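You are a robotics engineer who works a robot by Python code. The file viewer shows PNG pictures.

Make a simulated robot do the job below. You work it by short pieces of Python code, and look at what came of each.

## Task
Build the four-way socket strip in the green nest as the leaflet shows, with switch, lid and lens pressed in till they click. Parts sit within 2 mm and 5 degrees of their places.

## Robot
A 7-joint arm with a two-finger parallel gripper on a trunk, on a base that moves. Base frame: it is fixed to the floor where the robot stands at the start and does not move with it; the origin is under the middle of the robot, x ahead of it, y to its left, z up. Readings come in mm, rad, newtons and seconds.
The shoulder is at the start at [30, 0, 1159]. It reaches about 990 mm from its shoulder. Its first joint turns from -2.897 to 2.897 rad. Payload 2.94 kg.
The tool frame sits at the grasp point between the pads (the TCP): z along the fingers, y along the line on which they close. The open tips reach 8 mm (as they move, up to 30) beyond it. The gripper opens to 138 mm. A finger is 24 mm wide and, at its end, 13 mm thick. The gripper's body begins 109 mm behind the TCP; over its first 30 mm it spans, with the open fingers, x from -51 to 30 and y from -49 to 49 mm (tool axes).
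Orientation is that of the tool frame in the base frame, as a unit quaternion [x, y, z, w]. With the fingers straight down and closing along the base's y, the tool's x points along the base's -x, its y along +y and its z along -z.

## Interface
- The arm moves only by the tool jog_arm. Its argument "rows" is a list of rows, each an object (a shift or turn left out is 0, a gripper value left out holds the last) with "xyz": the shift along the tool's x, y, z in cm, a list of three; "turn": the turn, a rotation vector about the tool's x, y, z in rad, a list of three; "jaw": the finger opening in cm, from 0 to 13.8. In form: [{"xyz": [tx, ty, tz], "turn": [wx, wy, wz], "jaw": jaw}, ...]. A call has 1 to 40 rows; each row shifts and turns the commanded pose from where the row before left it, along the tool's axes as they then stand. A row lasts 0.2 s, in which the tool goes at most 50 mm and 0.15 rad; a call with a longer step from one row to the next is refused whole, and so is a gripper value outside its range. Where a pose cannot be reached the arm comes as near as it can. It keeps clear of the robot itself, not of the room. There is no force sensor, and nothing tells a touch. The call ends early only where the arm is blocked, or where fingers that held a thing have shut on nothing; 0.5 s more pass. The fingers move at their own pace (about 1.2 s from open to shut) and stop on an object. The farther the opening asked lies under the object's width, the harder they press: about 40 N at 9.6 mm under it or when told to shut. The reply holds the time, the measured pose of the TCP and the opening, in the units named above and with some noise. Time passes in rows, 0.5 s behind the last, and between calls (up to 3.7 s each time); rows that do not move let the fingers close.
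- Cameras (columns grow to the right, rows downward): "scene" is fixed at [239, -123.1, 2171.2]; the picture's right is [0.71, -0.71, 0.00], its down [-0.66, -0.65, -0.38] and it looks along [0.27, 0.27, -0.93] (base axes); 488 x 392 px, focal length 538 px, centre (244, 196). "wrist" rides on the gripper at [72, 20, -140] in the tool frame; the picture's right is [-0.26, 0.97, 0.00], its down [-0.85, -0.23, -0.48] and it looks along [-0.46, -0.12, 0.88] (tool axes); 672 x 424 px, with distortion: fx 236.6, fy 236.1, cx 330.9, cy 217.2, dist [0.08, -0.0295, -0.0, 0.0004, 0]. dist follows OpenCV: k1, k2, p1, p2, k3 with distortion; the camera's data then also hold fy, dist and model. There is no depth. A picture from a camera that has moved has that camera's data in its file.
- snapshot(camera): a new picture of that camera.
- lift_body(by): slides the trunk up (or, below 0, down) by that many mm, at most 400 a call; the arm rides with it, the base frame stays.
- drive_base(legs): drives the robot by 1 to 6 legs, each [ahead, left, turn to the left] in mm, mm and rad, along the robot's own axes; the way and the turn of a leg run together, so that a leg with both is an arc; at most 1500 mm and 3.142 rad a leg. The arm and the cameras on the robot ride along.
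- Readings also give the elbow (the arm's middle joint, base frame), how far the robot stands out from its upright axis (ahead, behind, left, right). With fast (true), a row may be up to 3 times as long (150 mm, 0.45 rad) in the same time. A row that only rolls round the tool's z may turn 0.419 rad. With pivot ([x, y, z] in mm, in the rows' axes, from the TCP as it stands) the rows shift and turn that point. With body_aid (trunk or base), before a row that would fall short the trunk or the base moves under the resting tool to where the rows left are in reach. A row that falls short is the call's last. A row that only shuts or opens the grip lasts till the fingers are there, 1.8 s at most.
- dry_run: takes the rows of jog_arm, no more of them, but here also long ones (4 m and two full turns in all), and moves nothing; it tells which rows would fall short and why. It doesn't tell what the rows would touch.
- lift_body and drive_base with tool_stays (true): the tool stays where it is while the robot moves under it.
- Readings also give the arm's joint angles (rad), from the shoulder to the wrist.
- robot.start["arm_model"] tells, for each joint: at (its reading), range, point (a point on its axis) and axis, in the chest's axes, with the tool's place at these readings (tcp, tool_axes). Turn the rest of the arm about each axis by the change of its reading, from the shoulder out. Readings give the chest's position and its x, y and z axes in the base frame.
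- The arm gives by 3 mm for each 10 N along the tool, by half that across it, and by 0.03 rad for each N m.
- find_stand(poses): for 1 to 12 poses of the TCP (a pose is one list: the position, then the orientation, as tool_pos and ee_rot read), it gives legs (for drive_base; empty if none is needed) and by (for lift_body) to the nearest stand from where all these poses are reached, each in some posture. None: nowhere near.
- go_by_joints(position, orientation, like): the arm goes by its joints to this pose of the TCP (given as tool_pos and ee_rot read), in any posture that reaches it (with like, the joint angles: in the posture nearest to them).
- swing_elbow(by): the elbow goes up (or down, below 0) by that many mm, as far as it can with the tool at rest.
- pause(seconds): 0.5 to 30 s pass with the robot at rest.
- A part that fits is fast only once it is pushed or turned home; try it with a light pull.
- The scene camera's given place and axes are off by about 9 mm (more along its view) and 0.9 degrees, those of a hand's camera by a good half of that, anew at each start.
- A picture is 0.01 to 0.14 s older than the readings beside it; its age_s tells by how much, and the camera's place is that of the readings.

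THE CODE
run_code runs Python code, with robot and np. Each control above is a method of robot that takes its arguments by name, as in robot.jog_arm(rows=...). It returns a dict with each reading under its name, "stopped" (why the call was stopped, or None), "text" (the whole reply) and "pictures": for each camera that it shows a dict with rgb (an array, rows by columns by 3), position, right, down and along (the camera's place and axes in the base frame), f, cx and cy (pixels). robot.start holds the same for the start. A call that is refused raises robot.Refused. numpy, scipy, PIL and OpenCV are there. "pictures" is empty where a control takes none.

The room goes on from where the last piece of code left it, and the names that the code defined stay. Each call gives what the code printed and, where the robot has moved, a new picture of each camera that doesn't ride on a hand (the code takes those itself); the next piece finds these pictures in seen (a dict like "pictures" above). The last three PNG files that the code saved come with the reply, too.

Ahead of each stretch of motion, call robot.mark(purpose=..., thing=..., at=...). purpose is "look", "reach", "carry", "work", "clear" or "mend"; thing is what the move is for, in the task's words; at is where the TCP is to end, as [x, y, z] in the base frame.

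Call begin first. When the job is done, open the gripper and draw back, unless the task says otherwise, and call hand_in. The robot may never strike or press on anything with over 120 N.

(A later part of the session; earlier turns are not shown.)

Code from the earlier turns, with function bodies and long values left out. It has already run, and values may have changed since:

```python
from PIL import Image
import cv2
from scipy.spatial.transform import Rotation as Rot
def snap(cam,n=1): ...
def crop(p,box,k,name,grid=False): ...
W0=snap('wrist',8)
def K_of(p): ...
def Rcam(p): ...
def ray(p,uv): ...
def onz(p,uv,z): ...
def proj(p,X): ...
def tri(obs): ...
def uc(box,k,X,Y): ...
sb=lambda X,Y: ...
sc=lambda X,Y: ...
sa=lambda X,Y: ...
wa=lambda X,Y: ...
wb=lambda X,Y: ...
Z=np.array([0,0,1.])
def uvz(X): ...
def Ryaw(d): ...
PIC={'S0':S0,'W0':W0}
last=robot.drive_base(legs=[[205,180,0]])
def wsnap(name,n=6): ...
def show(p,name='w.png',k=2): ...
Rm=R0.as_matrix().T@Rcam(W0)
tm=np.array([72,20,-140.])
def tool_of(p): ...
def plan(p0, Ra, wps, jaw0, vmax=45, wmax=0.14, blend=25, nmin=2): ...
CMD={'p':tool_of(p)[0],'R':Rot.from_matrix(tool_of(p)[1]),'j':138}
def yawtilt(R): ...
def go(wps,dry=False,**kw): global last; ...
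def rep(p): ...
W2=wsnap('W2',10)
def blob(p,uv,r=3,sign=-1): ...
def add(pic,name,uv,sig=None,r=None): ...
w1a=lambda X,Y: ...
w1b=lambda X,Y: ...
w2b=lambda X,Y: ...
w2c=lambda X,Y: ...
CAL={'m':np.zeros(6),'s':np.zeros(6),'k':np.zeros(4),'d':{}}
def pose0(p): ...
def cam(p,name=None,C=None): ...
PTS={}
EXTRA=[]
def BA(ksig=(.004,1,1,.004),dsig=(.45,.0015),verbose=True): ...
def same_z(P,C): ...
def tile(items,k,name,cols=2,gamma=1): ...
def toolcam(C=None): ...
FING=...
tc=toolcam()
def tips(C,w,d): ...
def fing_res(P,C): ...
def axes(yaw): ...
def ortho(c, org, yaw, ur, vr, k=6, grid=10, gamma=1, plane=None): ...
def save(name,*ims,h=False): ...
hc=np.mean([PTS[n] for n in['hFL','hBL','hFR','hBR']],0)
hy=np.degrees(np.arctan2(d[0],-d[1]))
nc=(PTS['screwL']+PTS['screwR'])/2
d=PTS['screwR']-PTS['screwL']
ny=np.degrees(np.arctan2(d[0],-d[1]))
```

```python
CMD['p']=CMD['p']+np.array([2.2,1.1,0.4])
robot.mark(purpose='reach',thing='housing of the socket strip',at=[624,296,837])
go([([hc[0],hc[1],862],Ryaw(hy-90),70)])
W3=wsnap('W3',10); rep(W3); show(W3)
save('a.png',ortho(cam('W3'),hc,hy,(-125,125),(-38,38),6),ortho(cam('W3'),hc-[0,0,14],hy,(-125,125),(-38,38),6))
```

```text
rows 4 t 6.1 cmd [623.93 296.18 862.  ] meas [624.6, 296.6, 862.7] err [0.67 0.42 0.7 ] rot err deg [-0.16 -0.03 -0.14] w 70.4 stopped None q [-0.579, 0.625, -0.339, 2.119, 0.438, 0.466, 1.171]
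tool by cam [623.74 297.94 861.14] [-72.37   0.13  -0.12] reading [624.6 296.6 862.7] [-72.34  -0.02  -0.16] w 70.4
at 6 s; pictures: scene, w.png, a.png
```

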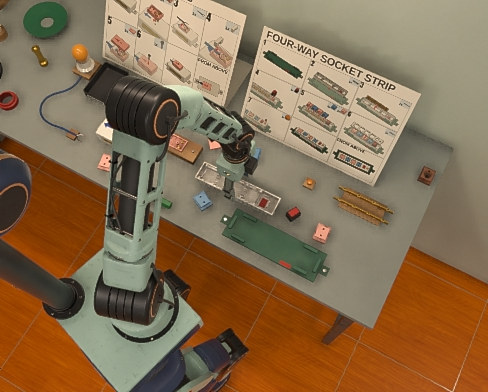

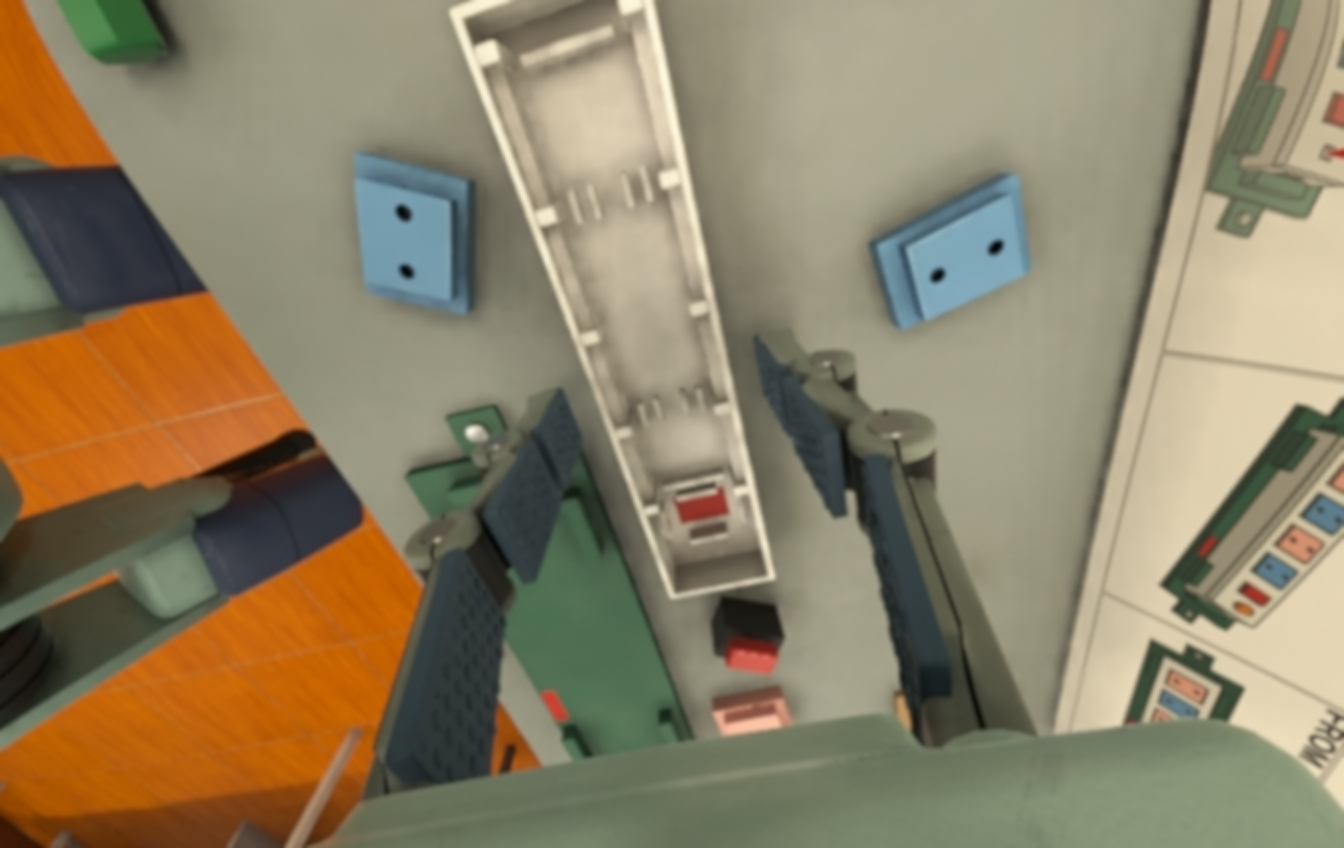

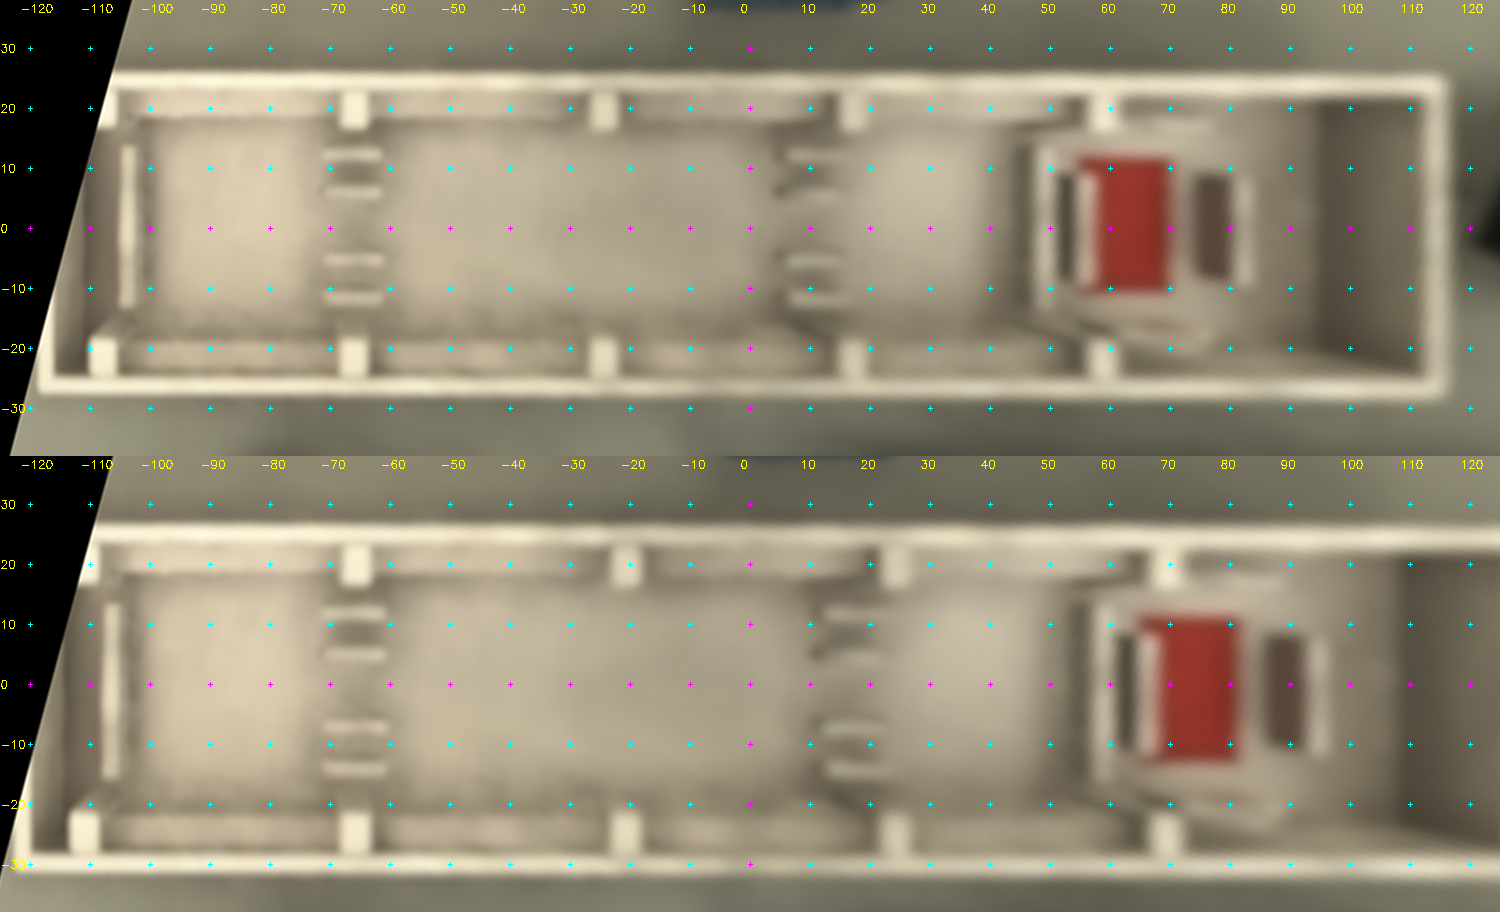

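```python
def snap(camn,n=1):
    ims=[];poses=[]
    for i in range(n):
        r=robot.snapshot(camera=camn); p=r['pictures'][camn]; ims.append(p['rgb'].astype(np.float32))
        if camn=='wrist' and not any(np.allclose(p['position'],q[2]) for q in poses): poses.append(tool_of(p)+(p['position'],))
    ims=ims[2:] if n>5 else ims
    p=dict(p); p['f32']=np.mean(ims,0); p['rgb']=np.clip(p['f32']+.5,0,255).astype(np.uint8);p['poses']=poses
    return p
def pose0(p):
    if 'P0' in p: return p['P0']
    L=[q[:2] for q in p.get('poses',[])] or [tool_of(p)]
    L.append((p['tcp'],Rot.from_quat(p['q']).as_matrix()))
    if 'cmd' in p: L.append(p['cmd'])
    p['P0']=(np.mean([l[0] for l in L],0),Rot.from_matrix([l[1] for l in L]).mean().as_matrix());return p['P0']
def wsnap(name,n=10):
    p=snap('wrist',n); p['tcp']=np.array(last['tool_pos']);p['q']=np.array(last['ee_rot']);p['w']=last['gripper_width'];p['rd']={k:v for k,v in last.items() if k!='pictures'}
    p['cmd']=(CMD['p'].copy(),CMD['R'].as_matrix());PIC[name]=p
    for q in p['poses']: print('  cam pose - cmd',q[0]-CMD['p'],np.degrees((Rot.from_matrix(q[1])*CMD['R'].inv()).as_rotvec()))
    return p
W3['cmd']=(CMD['p'].copy(),CMD['R'].as_matrix());W2['cmd']=(np.array([617.2,336.1,975.4]),Ryaw(-74.5).as_matrix())
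h2=lambda X,Y:uc((0,0),2,X,Y)
for k,v in {'b1a':(403,213),'b1b':(406,271),'b2a':(995,247),'b2b':(937,274)}.items(): add('W3',k,h2(*v),r=7)
add('W3','screwL',h2(476,433));add('W3','red',h2(555,706))
def from_ortho(c,org,yaw,ur,vr,k,X,Y):
    u,v=axes(yaw);return proj(c,np.array(org)+(ur[0]+X/k)*u+(vr[1]-Y/k)*v)[0]
c3=dict(W3);c3['P0']=tool_of(W3);c3=cam(c3)
for k,v in {'hFL':(37,393),'hFR':(1448,398),'hBR':(1448,74)}.items(): add('W3',k,from_ortho(c3,hc,hy,(-125,125),(-38,38),6,*v))
BA()
hc=np.mean([PTS[n] for n in['hFL','hBL','hFR','hBR']],0);d=PTS['hBR']+PTS['hFR']-PTS['hBL']-PTS['hFL'];hy=np.degrees(np.arctan2(d[0],-d[1]));print(hc,hy,np.linalg.norm(d)/2)
crop(W3,(215,0,385,190),7,'a.png',True);crop(W3,(290,175,410,345),8,'b.png',True)
tile([(W3,(165,65,265,175)),(W3,(425,70,525,180))],7,'c.png')
```

```text
chi2 48.489033876959596 dof 126
mount [-4.1  -2.57  6.62] [-0.46  0.07  0.29] sd [0.47 0.37 0.41] [0.12 0.11 0.12]
scene [ 0.68 -1.08 -7.64] [-0.1  -0.29 -0.27] k [ 0.01 -0.32 -0.44  0.21] [0.3  0.37 0.52 0.36]
W0 [0.16 0.08 0.13] [ 0.03  0.04 -0.06] reading-cam [-0.25  0.25  0.15]
W1 [-0.18 -0.01 -0.07] [-0.01 -0.   -0.01] reading-cam [0.83 0.11 0.58]
W2 [-0.21  0.    0.04] [-0.02 -0.   -0.01] reading-cam [ 0.38 -0.37 -0.19]
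W3 [0.4  0.   0.01] [-0.02 -0.01 -0.  ] reading-cam [ 0.51 -0.31  0.75]
b1a [535.72 349.41 817.15] [0.42 0.39 0.76]
b1b [532.37 330.76 817.17] [0.42 0.4  0.76]
b2a [736.44 346.28 817.15] [0.64 0.54 0.78]
b2b [720.1  336.78 817.1 ] [0.59 0.52 0.78]
cardBR [895.92  43.28 803.77] [2.36 1.73 2.17]
cov [682.14 447.59 810.79] [0.61 0.5  0.98]
hBL [613.52 416.28 823.52] [0.61 0.52 0.91]
hBR [684.89 192.05 823.62] [0.71 0.95 0.9 ]
hFL [562.32 400.09 823.52] [0.49 0.42 0.89]
hFR [633.39 175.83 823.59] [0.64 0.94 0.9 ]
lidBR [713.21 532.9  807.24] [1.84 1.19 2.3 ]
lidFR [663.46 516.55 804.97] [1.61 1.13 2.36]
lidhole [622.28 737.26 802.81] [2.29 3.78 5.74]
p1a [703.3  55.1 817.1] [0.81 1.14 0.78]
p1b [685.37  48.35 817.11] [0.8  1.14 0.78]
p2a [430.5  616.91 817.14] [0.88 0.85 0.78]
p2b [413.76 607.92 817.11] [0.88 0.84 0.78]
red [564.93  61.34 808.06] [0.82 1.29 1.08]
screwL [541.37 259.43 805.89] [0.56 0.67 1.04]
screwR [626.21 -21.65 805.93] [1.07 1.56 1.05]
t1 [514.   644.14 842.18] [0.85 0.93 0.96]
t2 [495.91 638.69 842.15] [0.84 0.91 0.94]
{}
[623.53 296.06 823.56] 17.620041276497037 235.28576091860938
at 6 s; pictures: a.png, b.png, c.png
```

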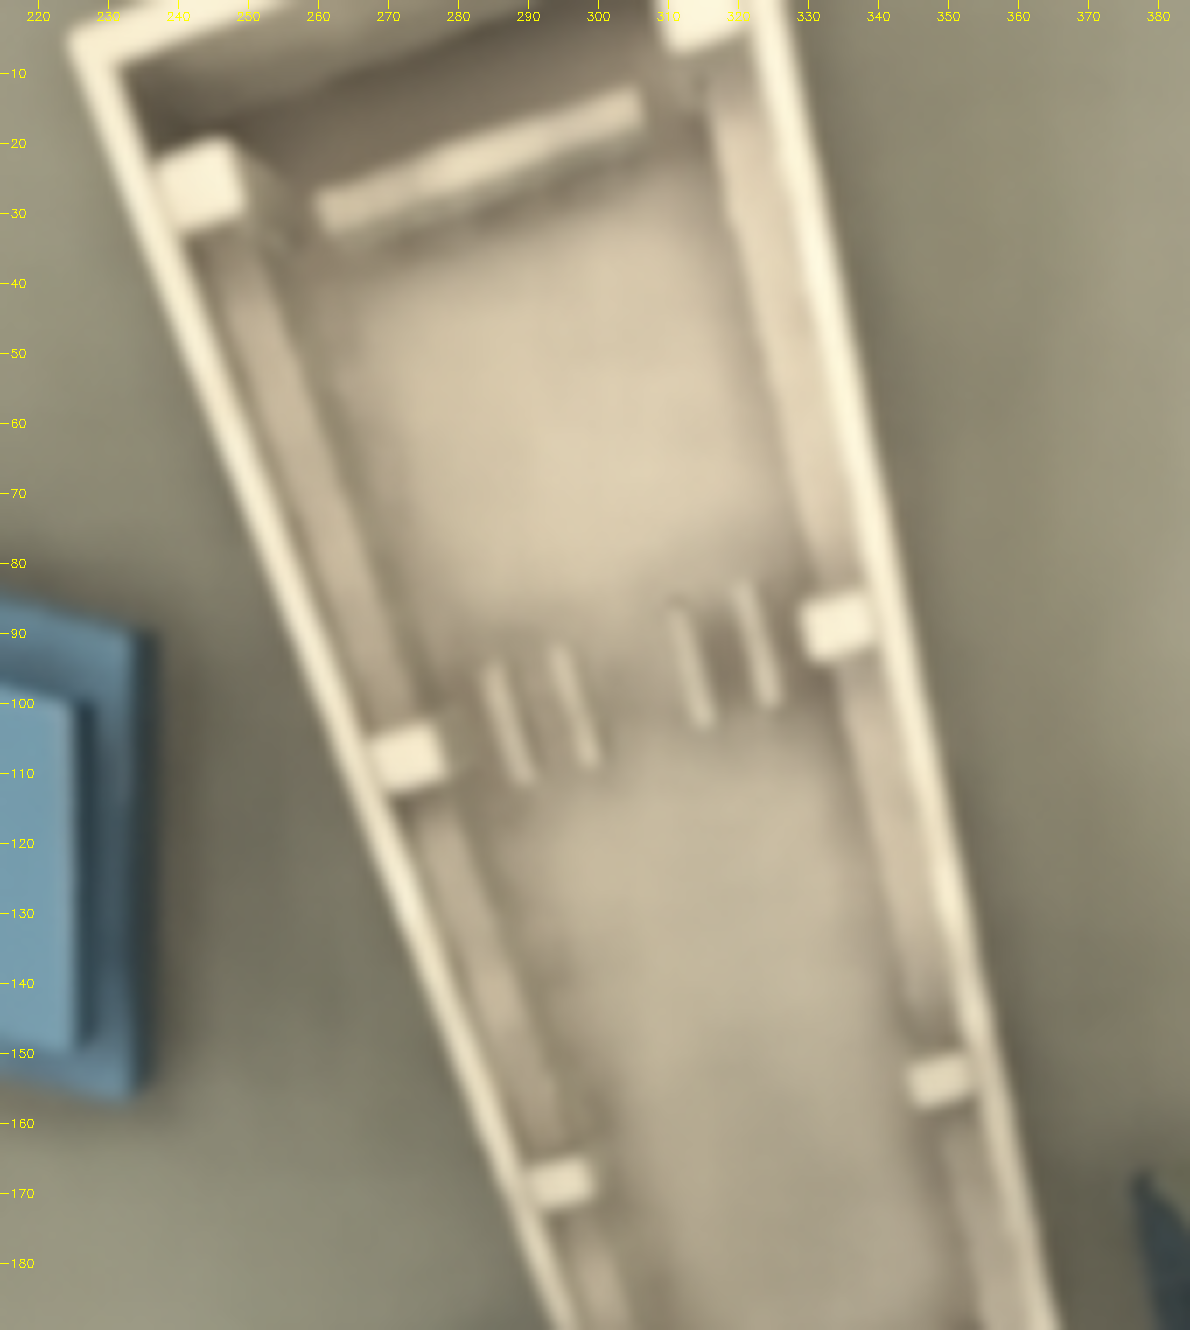

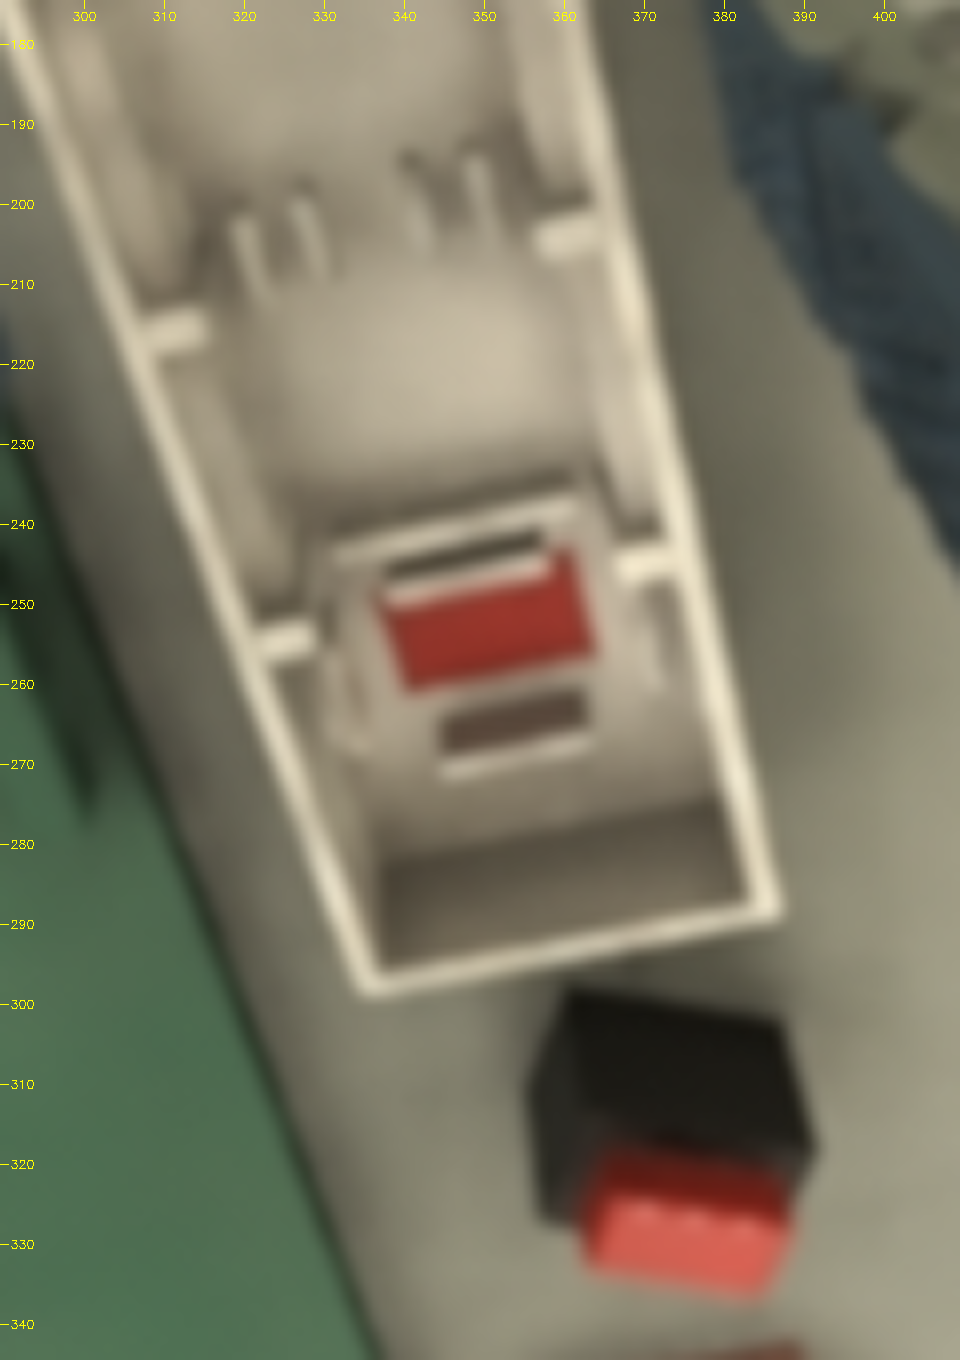

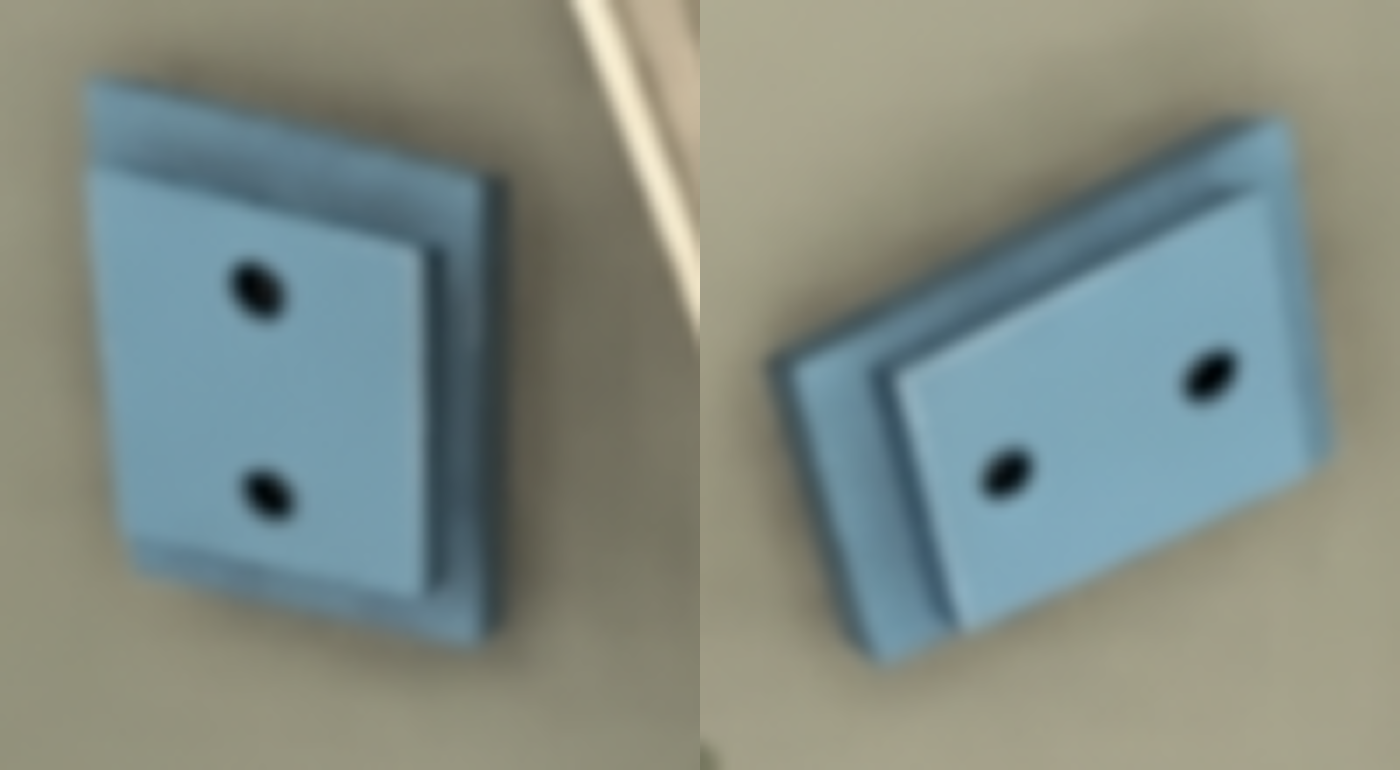

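```python
import time, os
print(os.cpu_count())
def frame(x,y,z,yaw,ru=0,rv=0):
    u,v=axes(yaw);M=np.stack([u,v,Z],1)@Rot.from_rotvec(np.radians([ru,rv,0])).as_matrix();return np.array([x,y,z],float),M
def cast(o,D,parts):
    # parts: list of (frame, prims); prim = box (u0,u1,v0,v1,z0,z1) or cylinder (u,v,r,z0,z1)
    best=np.full(len(D),1e9,np.float32);idm=np.zeros(len(D),np.int16);n=0
    for (t,M),prims in parts:
        oo=((o-t)@M).astype(np.float32);dd=(D@M.astype(np.float32)).T.copy();inv=1/dd
        for b in prims:
            b=[np.float32(a) for a in b]
            if len(b)==6:
                lo=[];hi=[]
                for k in range(3):
                    a=(b[2*k]-oo[k])*inv[k];c=(b[2*k+1]-oo[k])*inv[k];lo.append(np.minimum(a,c));hi.append(np.maximum(a,c))
            else:
                ox,oy=oo[0]-b[0],oo[1]-b[1];A=dd[0]**2+dd[1]**2;B=ox*dd[0]+oy*dd[1];q=A*b[2]**2-(ox*dd[1]-oy*dd[0])**2;sq=np.sqrt(np.maximum(q,0))
                l=np.where(q>0,(-B-sq)/A,1e9);h=(-B+sq)/A;a=(b[3]-oo[2])*inv[2];c=(b[4]-oo[2])*inv[2]
                lo=[l,l,np.minimum(a,c)];hi=[h,h,np.maximum(a,c)]
            tn=np.maximum(np.maximum(lo[0],lo[1]),lo[2]);tf=np.minimum(np.minimum(hi[0],hi[1]),hi[2])
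            i=np.nonzero((tn<tf)&(tn<best-1e-3)&(tn>0))[0]
            best[i]=tn[i];idm[i]=1+3*n+np.where(tn[i]==lo[2][i],2,np.where(tn[i]==lo[0][i],0,1));n+=1
    return idm
def tipz(w): return float(np.interp(w,[0,20,40,55,70,85,110,138],[30,30,29.6,28.5,26.7,24.1,17.8,7.5]))
def hand_mask(w,gr=2):
    tc=toolcam();m=np.zeros((424,672),np.uint8);zt=tipz(w)
    for sy in(1,-1):
        for (x,y0,y1,z0,z1) in[(12.5,w/2,w/2+14,zt-25,zt),(12.5,w/2,w/2+26,zt-62,zt-14),(14,w/2,w/2+26,zt-70,zt-48)]:
            P=[[a,sy*b,c] for a in(-x,x) for b in(y0,y1) for c in(z0,z1)];cv2.fillConvexPoly(m,cv2.convexHull(proj(tc,P).round().astype(np.int32)),1)
        P=[[a,sy*b,c] for a in(-14,14) for b,c in[(w/2,zt-65),(w/2+26,zt-65),(min(w/2,14),-109),(42,-109)]];cv2.fillConvexPoly(m,cv2.convexHull(proj(tc,P).round().astype(np.int32)),1)
    cv2.fillConvexPoly(m,np.array([[160,424],[180,396],[445,355],[620,358],[672,395],[672,424]]),1)
    return cv2.dilate(m,np.ones((2*gr+1,2*gr+1),np.uint8))>0
def corners(parts):
    L=[]
    for (t,M),prims in parts:
        for b in prims:
            if len(b)==5:b=(b[0]-b[2],b[0]+b[2],b[1]-b[2],b[1]+b[2],b[3],b[4])
            L.append(np.array([[x,y,z] for x in b[:2] for y in b[2:4] for z in b[4:]])@M.T+t)
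    return L
SIG=1.1
def fit(model,P,free,views,prior={},ss=3,its=7,out='f.png',k=None,hm=True,pad=5,sig=None,quiet=False,masks={}):
    P=dict(P);P0=dict(P);VW=[];sig=sig or SIG
    for vn in views:
        c=cam(vn) if isinstance(vn,str) else vn;H,W=c['rgb'].shape[:2];m=np.zeros((H,W),np.uint8)
        for cs in corners(model(P)): cv2.fillConvexPoly(m,cv2.convexHull(np.clip(proj(c,cs),-2000,2000).round().astype(np.int32)),1)
        m=cv2.dilate(m,np.ones((2*pad+1,)*2,np.uint8))>0
        if hm and 'dist' in c: m&=~hand_mask(c['w'])
        if isinstance(vn,str) and vn in masks: m&=masks[vn]
        if '*' in masks: m&=masks['*']
        m[:2]=0;m[-2:]=0;m[:,:2]=0;m[:,-2:]=0
        ys,xs=np.nonzero(m)
        if len(ys)<20: continue
        x0,x1,y0,y1=max(xs.min()-4,0),min(xs.max()+5,W),max(ys.min()-4,0),min(ys.max()+5,H)
        gx,gy=np.meshgrid((np.arange((x1-x0)*ss)+.5)/ss-.5+x0,(np.arange((y1-y0)*ss)+.5)/ss-.5+y0)
        need=cv2.resize(cv2.dilate(m[y0:y1,x0:x1].astype(np.uint8),np.ones((9,9),np.uint8)),None,fx=ss,fy=ss,interpolation=0)>0
        jit=np.random.default_rng(0).uniform(-.5,.5,(need.sum(),2))/ss
        D=ray(c,np.c_[gx[need],gy[need]]+jit).astype(np.float32);VW.append((c,(x0,y0,x1,y1),m[y0:y1,x0:x1],D,need))
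    def grad(a,m): return np.concatenate([cv2.Sobel(a,-1,1,0)[m],cv2.Sobel(a,-1,0,1)[m]])/8
    def res(P,extra=0,det=False):
        parts=model(P);R=[];I=[]
        for c,(x0,y0,x1,y1),m,D,need in VW:
            idm=np.zeros(need.shape,np.int16);ids=cast(c['position'],D,parts);idm[need]=ids;I.append(idm)
            im=np.ascontiguousarray(c['f32'][y0:y1,x0:x1]);im=cv2.GaussianBlur(im,(0,0),extra) if extra else im
            y=grad(im,m);ids=np.nonzero(np.bincount(ids))[0]
            cov=[cv2.GaussianBlur(cv2.resize((idm==i).astype(np.float32),(x1-x0,y1-y0),interpolation=cv2.INTER_AREA),(0,0),np.hypot(sig,extra)) for i in ids]
            A=np.stack([np.r_[grad(a,m),.04*a[m]] for a in cov],1);y=np.r_[y,.04*(im[m]-im[m].mean(0))]
            col=np.linalg.solve(A.T@A+.01*np.eye(len(ids)),A.T@y);R.append((A@col-y).ravel())
        return I if det else np.concatenate(R)
    for it in range(its if free else 0):
        ex=[1.5,1.0][it] if it<2 else 0
        r=res(P,ex);J=[]
        for f in free:
            h=.25 if not f.startswith(('yaw','ru','rv')) else P.get('_ah',.4)
            J.append((res({**P,f:P[f]+h},ex)-res({**P,f:P[f]-h},ex))/(2*h))
        J=np.array(J).T;s=np.sqrt(np.mean(r**2));wt=1/(1+(r/(4*s))**2);s*=6
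        pw=np.array([1/prior.get(f,5.)**2 for f in free]);A=J.T@(J*wt[:,None])/s**2+np.diag(pw)
        d=-np.linalg.solve(A,J.T@(r*wt)/s**2+pw*np.array([P[f]-P0[f] for f in free]));d=np.clip(d*1.25,-2,2)
        for f,a in zip(free,d):P[f]=float(P[f]+a)
        if it>2 and np.abs(d).max()<.04:break
    if free and not quiet:
        sd=np.sqrt(np.diag(np.linalg.inv(A)));print('rms %.3f last %.2f'%(s/6,np.abs(d).max()),' '.join('%s=%.2f(%.2f)'%(f,P[f],e) for f,e in zip(free,sd)))
    if out:
        T=[]
        for (c,(x0,y0,x1,y1),m,D,need),idm in zip(VW,res(P,det=True)):
            kk=k or max(1,int(min(900/(y1-y0),1500/len(VW)/(x1-x0))))
            im=cv2.resize(c['rgb'][y0:y1,x0:x1],None,fx=kk,fy=kk,interpolation=cv2.INTER_CUBIC)
            gx,gy=np.meshgrid((np.arange((x1-x0)*kk)+.5)/kk-.5+x0,(np.arange((y1-y0)*kk)+.5)/kk-.5+y0)
            idm=cast(c['position'],ray(c,np.c_[gx.ravel(),gy.ravel()]).astype(np.float32),model(P)).reshape(gx.shape)
            e=(idm!=np.roll(idm,1,0))|(idm!=np.roll(idm,1,1));im[e]=(.4*im[e]+.6*np.array([255,0,255])).astype(np.uint8);T.append(im)
        H=max(t.shape[0] for t in T);save(out,*[np.pad(t,((0,H-t.shape[0]),(0,4),(0,0))) for t in T],h=True)
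    return P
def sym(a,b,z0,z1,u=0,v=0): return (u-a/2,u+a/2,v-b/2,v+b/2,z0,z1)
def F(P): return frame(P['x'],P['y'],P['z'],P['yaw'],P.get('ru',0),P.get('rv',0))
# socket: z is its top face, v along the holes
def m_sock(P): return [(F(P),[sym(P['a'],P['b'],-P['h'],-P['h1']),sym(P['a1'],P['b1'],-P['h1'],0),(0,9.5,2.4,0,.05),(0,-9.5,2.4,0,.05)])]
SK={}
for n in['b1','b2','p1','p2']:
    a,b=PTS[n+'a'],PTS[n+'b'];c=(a+b)/2;SK[n]=dict(x=c[0],y=c[1],z=c[2],yaw=np.degrees(np.arctan2(*(a-b)[1::-1])),a=36,b=46,a1=30,b1=34,h=17,h1=7)
t=time.time()
SK['b1']=fit(m_sock,SK['b1'],['x','y','z','yaw','a','b','a1','b1','h','h1'],['W0','W1','W2','W3'],out='a.png')
SK['b2']=fit(m_sock,SK['b2'],['x','y','z','yaw','a','b','a1','b1','h','h1'],['W0','W1','W2','W3'],out='b.png')
for sg in(.8,1,1.2,1.4): fit(m_sock,SK['b2'],['x','y','h'],['W0','W1','W2','W3'],out=None,sig=sg,its=4)
print(time.time()-t)
```

```text
2
rms 1.701 last 0.04 x=534.03(0.02) y=340.05(0.02) z=816.77(0.05) yaw=79.98(0.06) a=35.15(0.08) b=47.04(0.08) a1=29.75(0.04) b1=33.70(0.05) h=17.80(0.19) h1=7.41(0.09)
rms 1.551 last 0.10 x=728.16(0.04) y=341.57(0.02) z=816.96(0.06) yaw=30.29(0.05) a=35.52(0.07) b=46.42(0.06) a1=29.72(0.04) b1=33.60(0.05) h=16.79(0.12) h1=7.41(0.07)
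rms 1.714 last 0.33 x=728.19(0.01) y=341.54(0.01) h=17.39(0.09)
rms 1.578 last 0.34 x=728.18(0.01) y=341.55(0.01) h=17.22(0.09)
rms 1.582 last 0.31 x=728.17(0.01) y=341.56(0.01) h=17.07(0.11)
rms 1.683 last 0.31 x=728.14(0.02) y=341.57(0.01) h=16.92(0.12)
9.028361320495605
at 6 s; pictures: a.png, b.png
```

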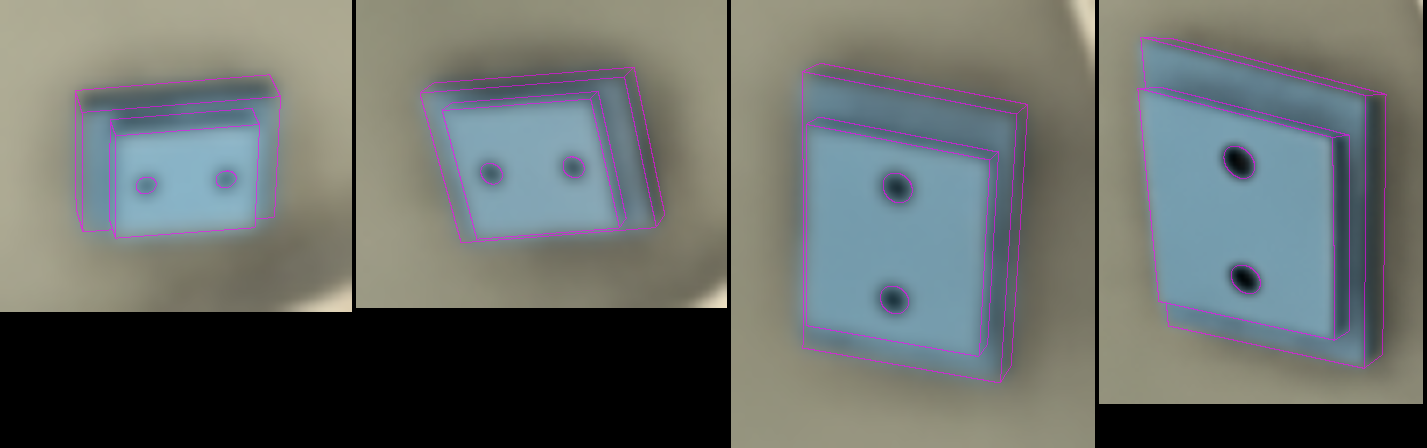

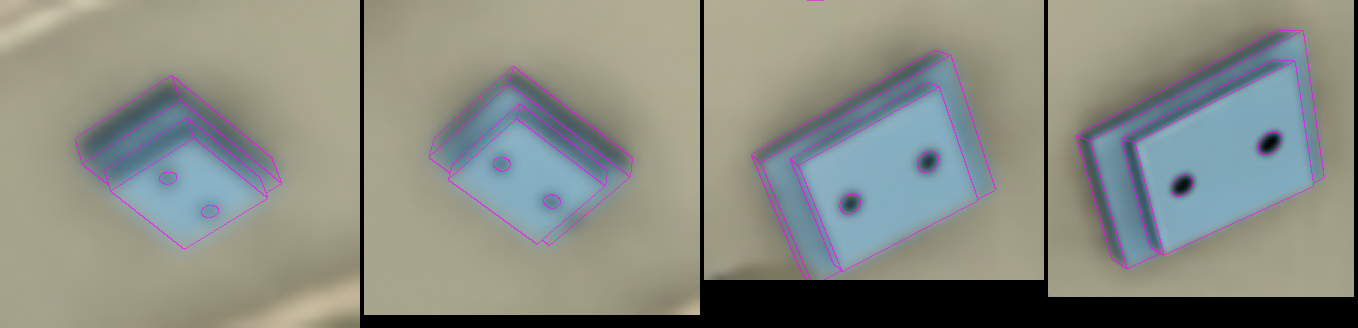

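```python
def m_hous(P):
    L,W,H,t=P['L'],P['W'],P['H'],P['t'];B=[]   # z = rim
    for s_ in(1,-1):
        B+=[sym(L,t,-H,0,v=s_*(W-t)/2),sym(t,W-2*t,-H,0,u=s_*(L-t)/2)]
        B+=[sym(P['rw'],W/2-t-P['ri'],-H,-P['rz'],u=P['r0']+i*P['pitch'],v=s_*(W/2-t+P['ri'])/2) for i in range(5)]
        B+=[sym(4*P['pitch'],W/2-t-P['li'],-H,-P['lz'],u=P['r0']+2*P['pitch'],v=s_*(W/2-t+P['li'])/2)]
        B+=[sym(10,2,-H,-P['fz'],u=P[k],v=s_*P['fv']+e*P['fg']) for k in('f1','f2') for e in(1,-1)]
        B+=[sym(2,20,-H,-P['sz'],u=P['su']+s_*P['sg']),sym(14,2,-H,-P['sz2'],u=P['su'],v=s_*P['sg2'])]
    B+=[sym(2.4,29,-H,-P['ez'],u=P['e1']),sym(2.4,29,-H,-P['ez'],u=P['e2']),sym(L-2*t,W-2*t,-H,-P['floor']),sym(P['ra'],P['rb'],-H,-P['floor']+.2,u=P['su'])]
    return [(F(P),B)]
HP=dict(x=hc[0],y=hc[1],z=hc[2],yaw=hy,_ah=.12,L=235,W=53.5,H=24,t=2.5,rw=4.5,ri=17.5,rz=0.5,r0=-107,pitch=42,li=20,lz=9,fz=15,f1=-65,f2=19,fv=9.5,fg=3.4,sz=12,su=78,sg=12,sz2=14,sg2=19,ez=14,e1=-106,e2=60,floor=21,ra=16,rb=26)
t=time.time()
HP=fit(m_hous,HP,['x','y','z','yaw','L','W','t','rw','ri','rz','r0','pitch','li','lz','fz','f1','f2','fg','sz','su','sg','sz2','sg2','ez','e1','e2','floor','ra','rb'],['W0','W1','W2','W3'],out=None,its=9)
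fit(m_hous,HP,[],['W2','W3'],out='a.png',k=4)
def m_sw(P): return [(F(P),[sym(P['a'],P['b'],0,P['h']),sym(P['a1'],P['b1'],P['h'],P['h1'])])]
x=onz(cam('W3'),uc((290,175),8,690,1245),826)
SW=fit(m_sw,dict(x=x[0],y=x[1],z=800,yaw=-8,a=22,b=30,h=20,a1=15,b1=23,h1=26),['x','y','yaw','a','b','h','a1','b1','h1'],['W0','W2','W3'],out='b.png',its=10)
def m_nest(P):
    B=[sym(P['L'],P['W'],-P['h'],0),sym(P['ra'],8,0,.1,u=P['rU'],v=P['rV'])]
    for s_ in(1,-1):
        B+=[sym(P['t'],P['el'],0,P['g'],u=s_*(P['iu']+P['t']/2))]+[sym(P['sl'],P['t'],0,P['g'],u=e*P['su'],v=s_*(P['iv']+P['t']/2)) for e in(1,-1)]
        B+=[sym(24,24,-P['h'],-P['h']+P['th'],u=s_*(P['L']/2+12)),(s_*146.7,0,4.5,-P['h'],-P['h']+P['th']+2)]
    return [(F(P),B)]
nc=(PTS['screwL']+PTS['screwR'])/2
NP=dict(x=nc[0],y=nc[1],z=808,yaw=16.8,_ah=.12,L=268,W=82,h=8,ra=30,rU=50,rV=-35,t=8,el=38,g=9,iu=118.5,sl=40,su=92,iv=28,th=4)
NP=fit(m_nest,NP,['x','y','z','yaw','L','W','h','ra','rU','rV','t','el','g','iu','sl','su','iv'],['W0','W1','W2','W3'],out='c.png',its=9)
print(time.time()-t)
```

```text
rms 2.471 last 0.51 x=623.27(0.01) y=296.22(0.02) z=823.36(0.03) yaw=17.53(0.00) L=235.14(0.04) W=53.80(0.02) t=2.74(0.02) rw=4.50(0.03) ri=17.60(0.03) rz=0.71(0.07) r0=-106.67(0.03) pitch=41.89(0.02) li=19.66(0.04) lz=6.90(0.11) fz=13.61(0.16) f1=-64.42(0.08) f2=18.82(0.12) fg=3.43(0.03) sz=13.57(0.12) su=79.89(0.09) sg=12.16(0.05) sz2=8.28(0.41) sg2=18.57(0.12) ez=12.43(0.12) e1=-105.01(0.04) e2=59.27(0.08) floor=20.14(0.08) ra=16.67(0.22) rb=24.88(0.16)
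rms 1.934 last 0.11 x=677.99(0.05) y=140.08(0.08) yaw=-10.71(0.22) a=22.47(0.15) b=32.56(0.11) h=22.23(0.15) a1=14.68(0.15) b1=24.02(0.15) h1=30.81(0.09)
rms 1.516 last 0.11 x=584.21(0.02) y=119.12(0.04) z=808.20(0.06) yaw=16.73(0.01) L=268.48(0.08) W=83.08(0.05) h=8.01(0.08) ra=31.03(0.26) rU=49.68(0.18) rV=-35.01(0.07) t=8.31(0.07) el=38.27(0.17) g=9.29(0.09) iu=119.16(0.07) sl=38.16(0.14) su=89.75(0.07) iv=28.07(0.05)
269.12152314186096
at 6 s; pictures: a.png, b.png, c.png
```

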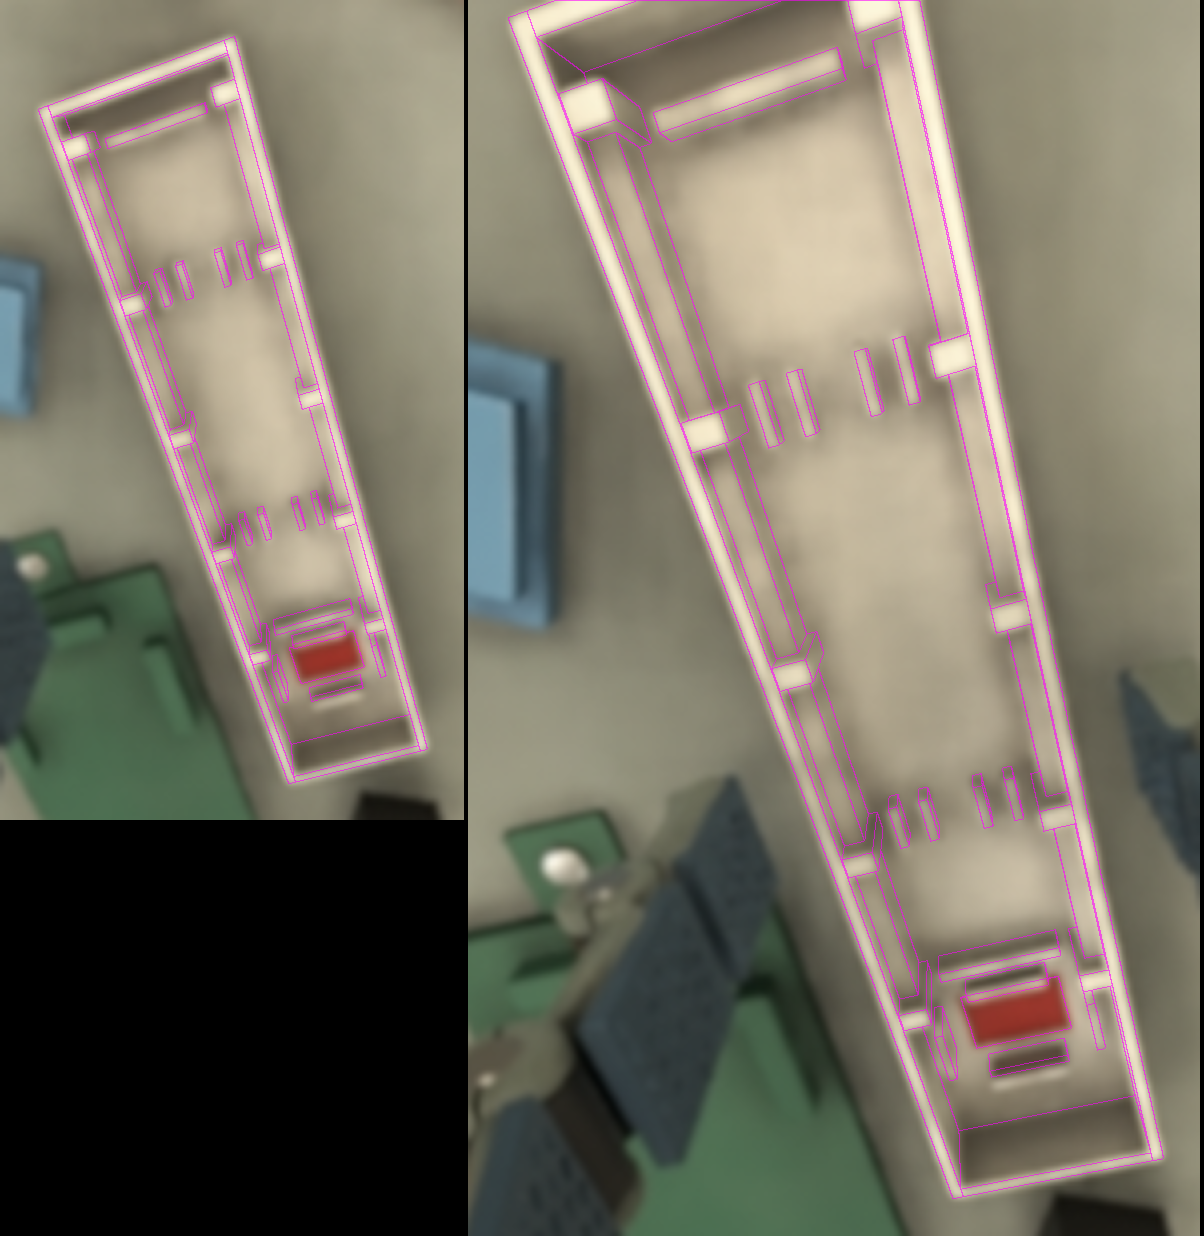

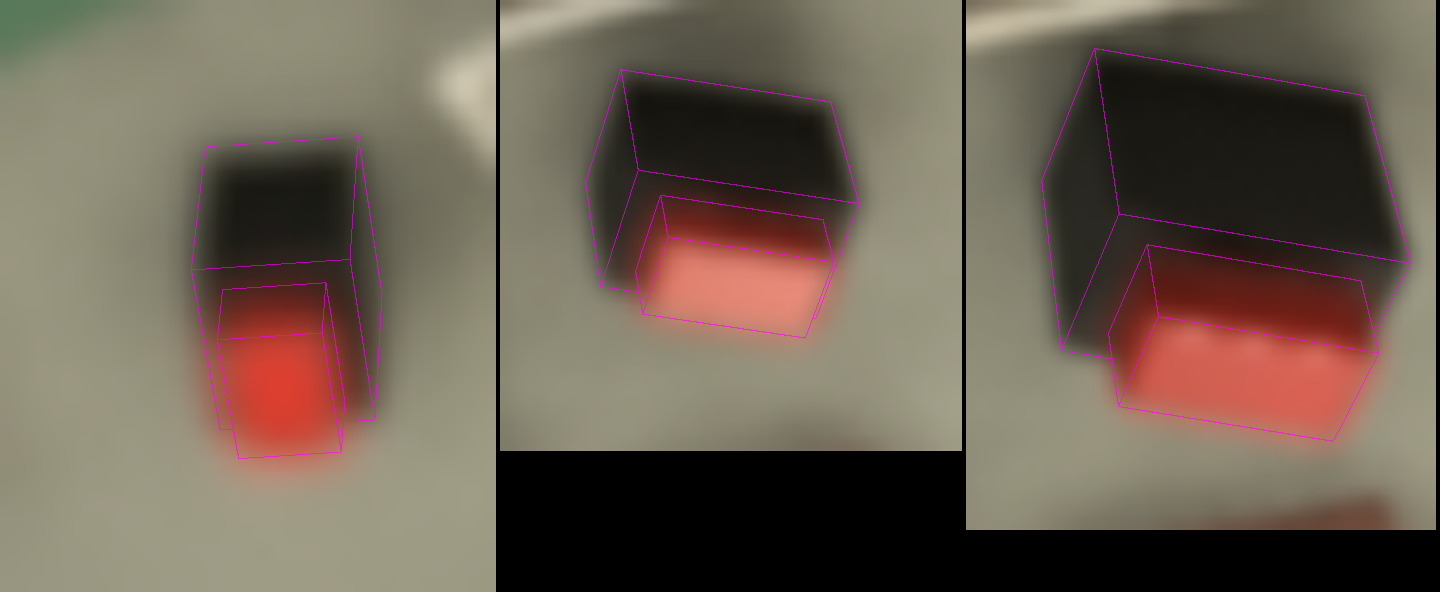

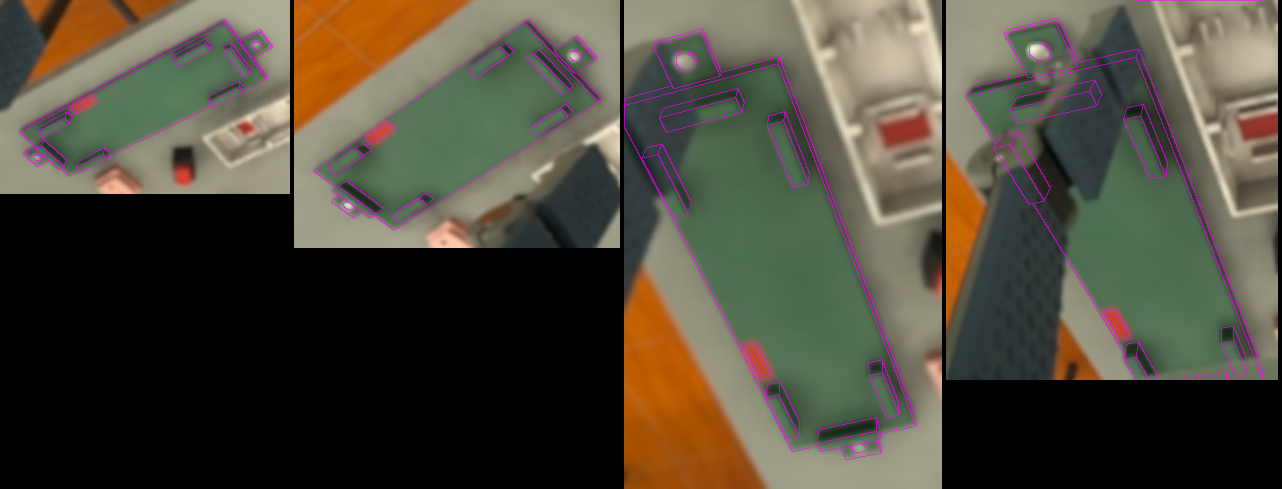

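```python
def grip(j,n=1):
    global last
    last=robot.jog_arm(rows=[{'jaw':j/10}]+[{}]*(n-1));CMD['j']=j;print('grip w',last['gripper_width'],last['tool_pos'],last['stopped'],'t',last['time'])
def go(wps,dry=False,pre=None,post=None,segs=None,**kw):
    # optional jaw order before / after the path, and further slower segments, all in one call
    global last
    rows=[];j=CMD['j']
    if pre is not None: rows.append({'jaw':pre/10});j=pre
    p,Re=CMD['p'],CMD['R']
    for w,k in [(wps,kw)]+(segs or []):
        r_,path,Re,j=plan(p,Re,w,j,**k);rows+=r_;p=path[-1]
    if post is not None: rows.append({'jaw':post/10});j=post
    if dry:
        print(len(rows),robot.dry_run(rows=rows)['text']);return
    last=robot.jog_arm(rows=rows)
    CMD.update(p=p,R=Re,j=j)
    Rme=Rot.from_quat(last['ee_rot'])
    print('rows',len(rows),'t',last['time'],'cmd',p,'err',np.array(last['tool_pos'])-p,'rot err deg',np.degrees((Rme*Re.inv()).as_rotvec()),'w',last['gripper_width'],'stopped',last['stopped'],'q',last['joint angles'],'trunk',last['trunk travel left (down, up)'])
    LOG.append((last['time'],p.copy(),np.array(last['tool_pos'])-p))
LOG=[]
robot.mark(purpose='reach',thing='housing of the socket strip',at=[623,296,838])
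go([([HP['x']-.5,HP['y']-.5,837.5],Ryaw(HP['yaw']-90+.1))],vmax=15,post=46)
W4=wsnap('W4');show(W4)
H4=fit(m_hous,HP,['x','y','z','yaw'],['W4'],out=None,its=5)
```

```text
rows 4 t 8.1 cmd [622.77 295.72 837.5 ] err [ 0.23 -0.22  0.7 ] rot err deg [-0.07 -0.09  0.03] w 54.1 stopped None q [-0.545, 0.675, -0.297, 2.121, 0.469, 0.407, 1.143] trunk [-379.0, 74.0]
  cam pose - cmd [-0.31  0.34  0.69] [-0.15 -0.04  0.01]
rms 2.330 last 0.02 x=622.64(0.01) y=295.36(0.01) z=822.27(0.02) yaw=17.60(0.01)
at 8 s; pictures: scene, w.png
```

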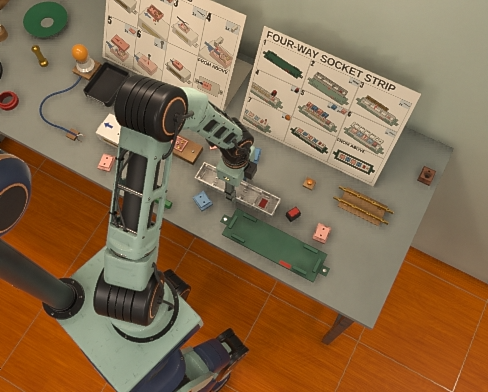

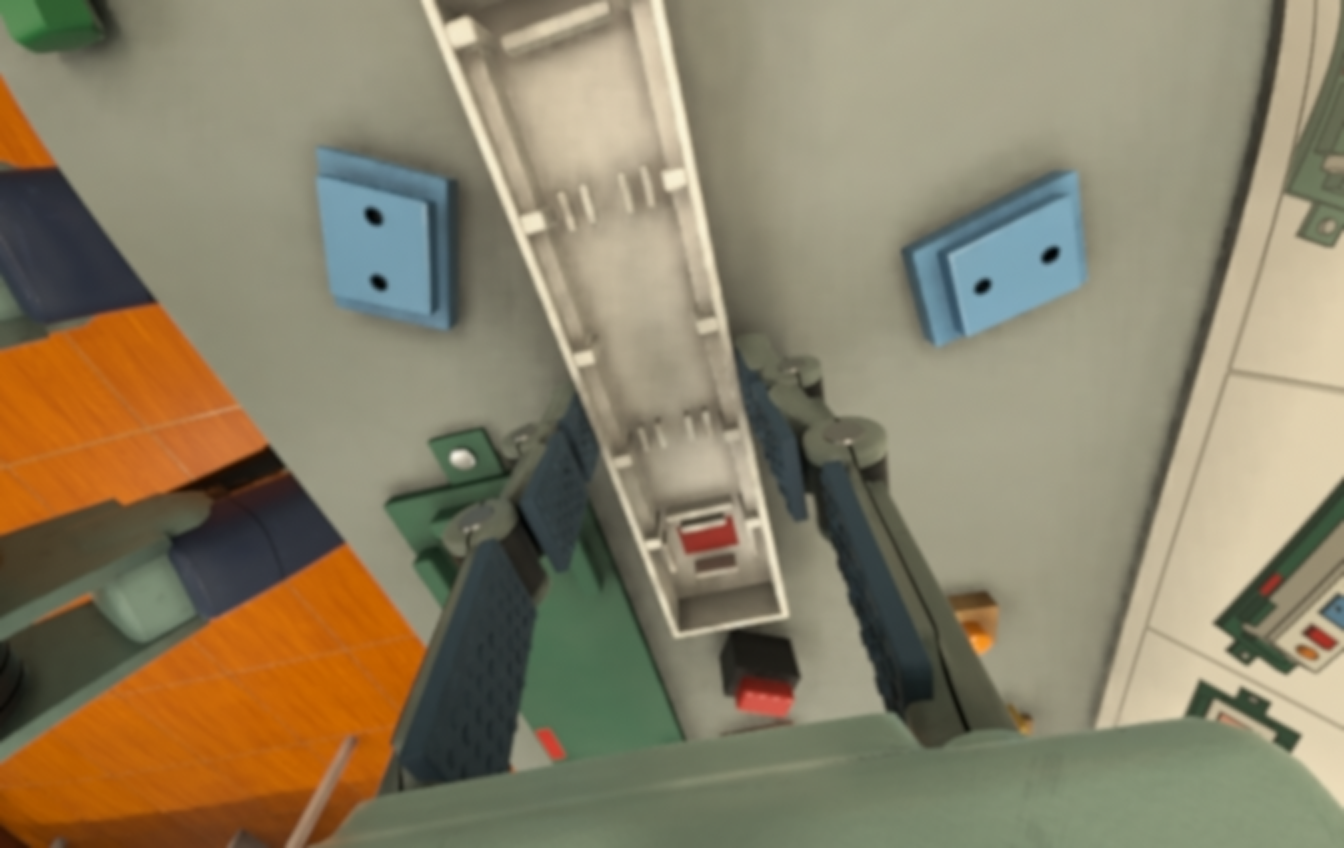

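```python
robot.mark(purpose='carry',thing='housing into the green nest',at=[584,119,846])
p=CMD['p']
go([([p[0],p[1],888],None),([584.3,119.4,885],Ryaw(NP['yaw']-90)),([584.3,119.4,861],None)],vmax=38,blend=20)
W5=wsnap('W5');show(W5)
H5=fit(m_hous,{**H4,'x':584.2,'y':119.1,'z':846,'yaw':NP['yaw'],'ru':0,'rv':0},['x','y','z','yaw','rv'],['W5'],out=None,its=6)
def m_nest_h(P): return m_nest(P)+[(F(H5),[sym(HP['L'],HP['W'],-23,0)])]
def partmask(view,parts,gr=2):
    c=cam(view);m=np.zeros((424,672),np.uint8)
    for cs in corners(parts): cv2.fillConvexPoly(m,cv2.convexHull(np.clip(proj(c,cs),-2000,2000).round().astype(np.int32)),1)
    return cv2.dilate(m,np.ones((2*gr+1,)*2,np.uint8))==0
N5=fit(m_nest,NP,['x','y','z','yaw'],['W5'],out='a.png',masks={'W5':partmask('W5',[(F(H5),[sym(HP['L'],HP['W'],-23,0)])],4)},k=3)
```

```text
rows 8 t 10.1 cmd [584.3 119.4 861. ] err [-0.5 -1.9  0.8] rot err deg [0.   0.   0.11] w 46.8 stopped None q [-0.091, 0.541, -0.3, 2.295, 0.449, 0.358, 0.689] trunk [-379.0, 74.0]
  cam pose - cmd [-0.35 -2.43  0.06] [0.03 0.02 0.1 ]
rms 5.487 last 0.58 x=584.28(0.11) y=117.48(0.17) z=844.81(0.33) yaw=16.26(0.07) rv=-0.58(0.19)
rms 2.530 last 0.40 x=582.85(0.31) y=119.97(0.26) z=814.22(0.39) yaw=16.16(0.20)
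at 10 s; pictures: scene, w.png, a.png
```

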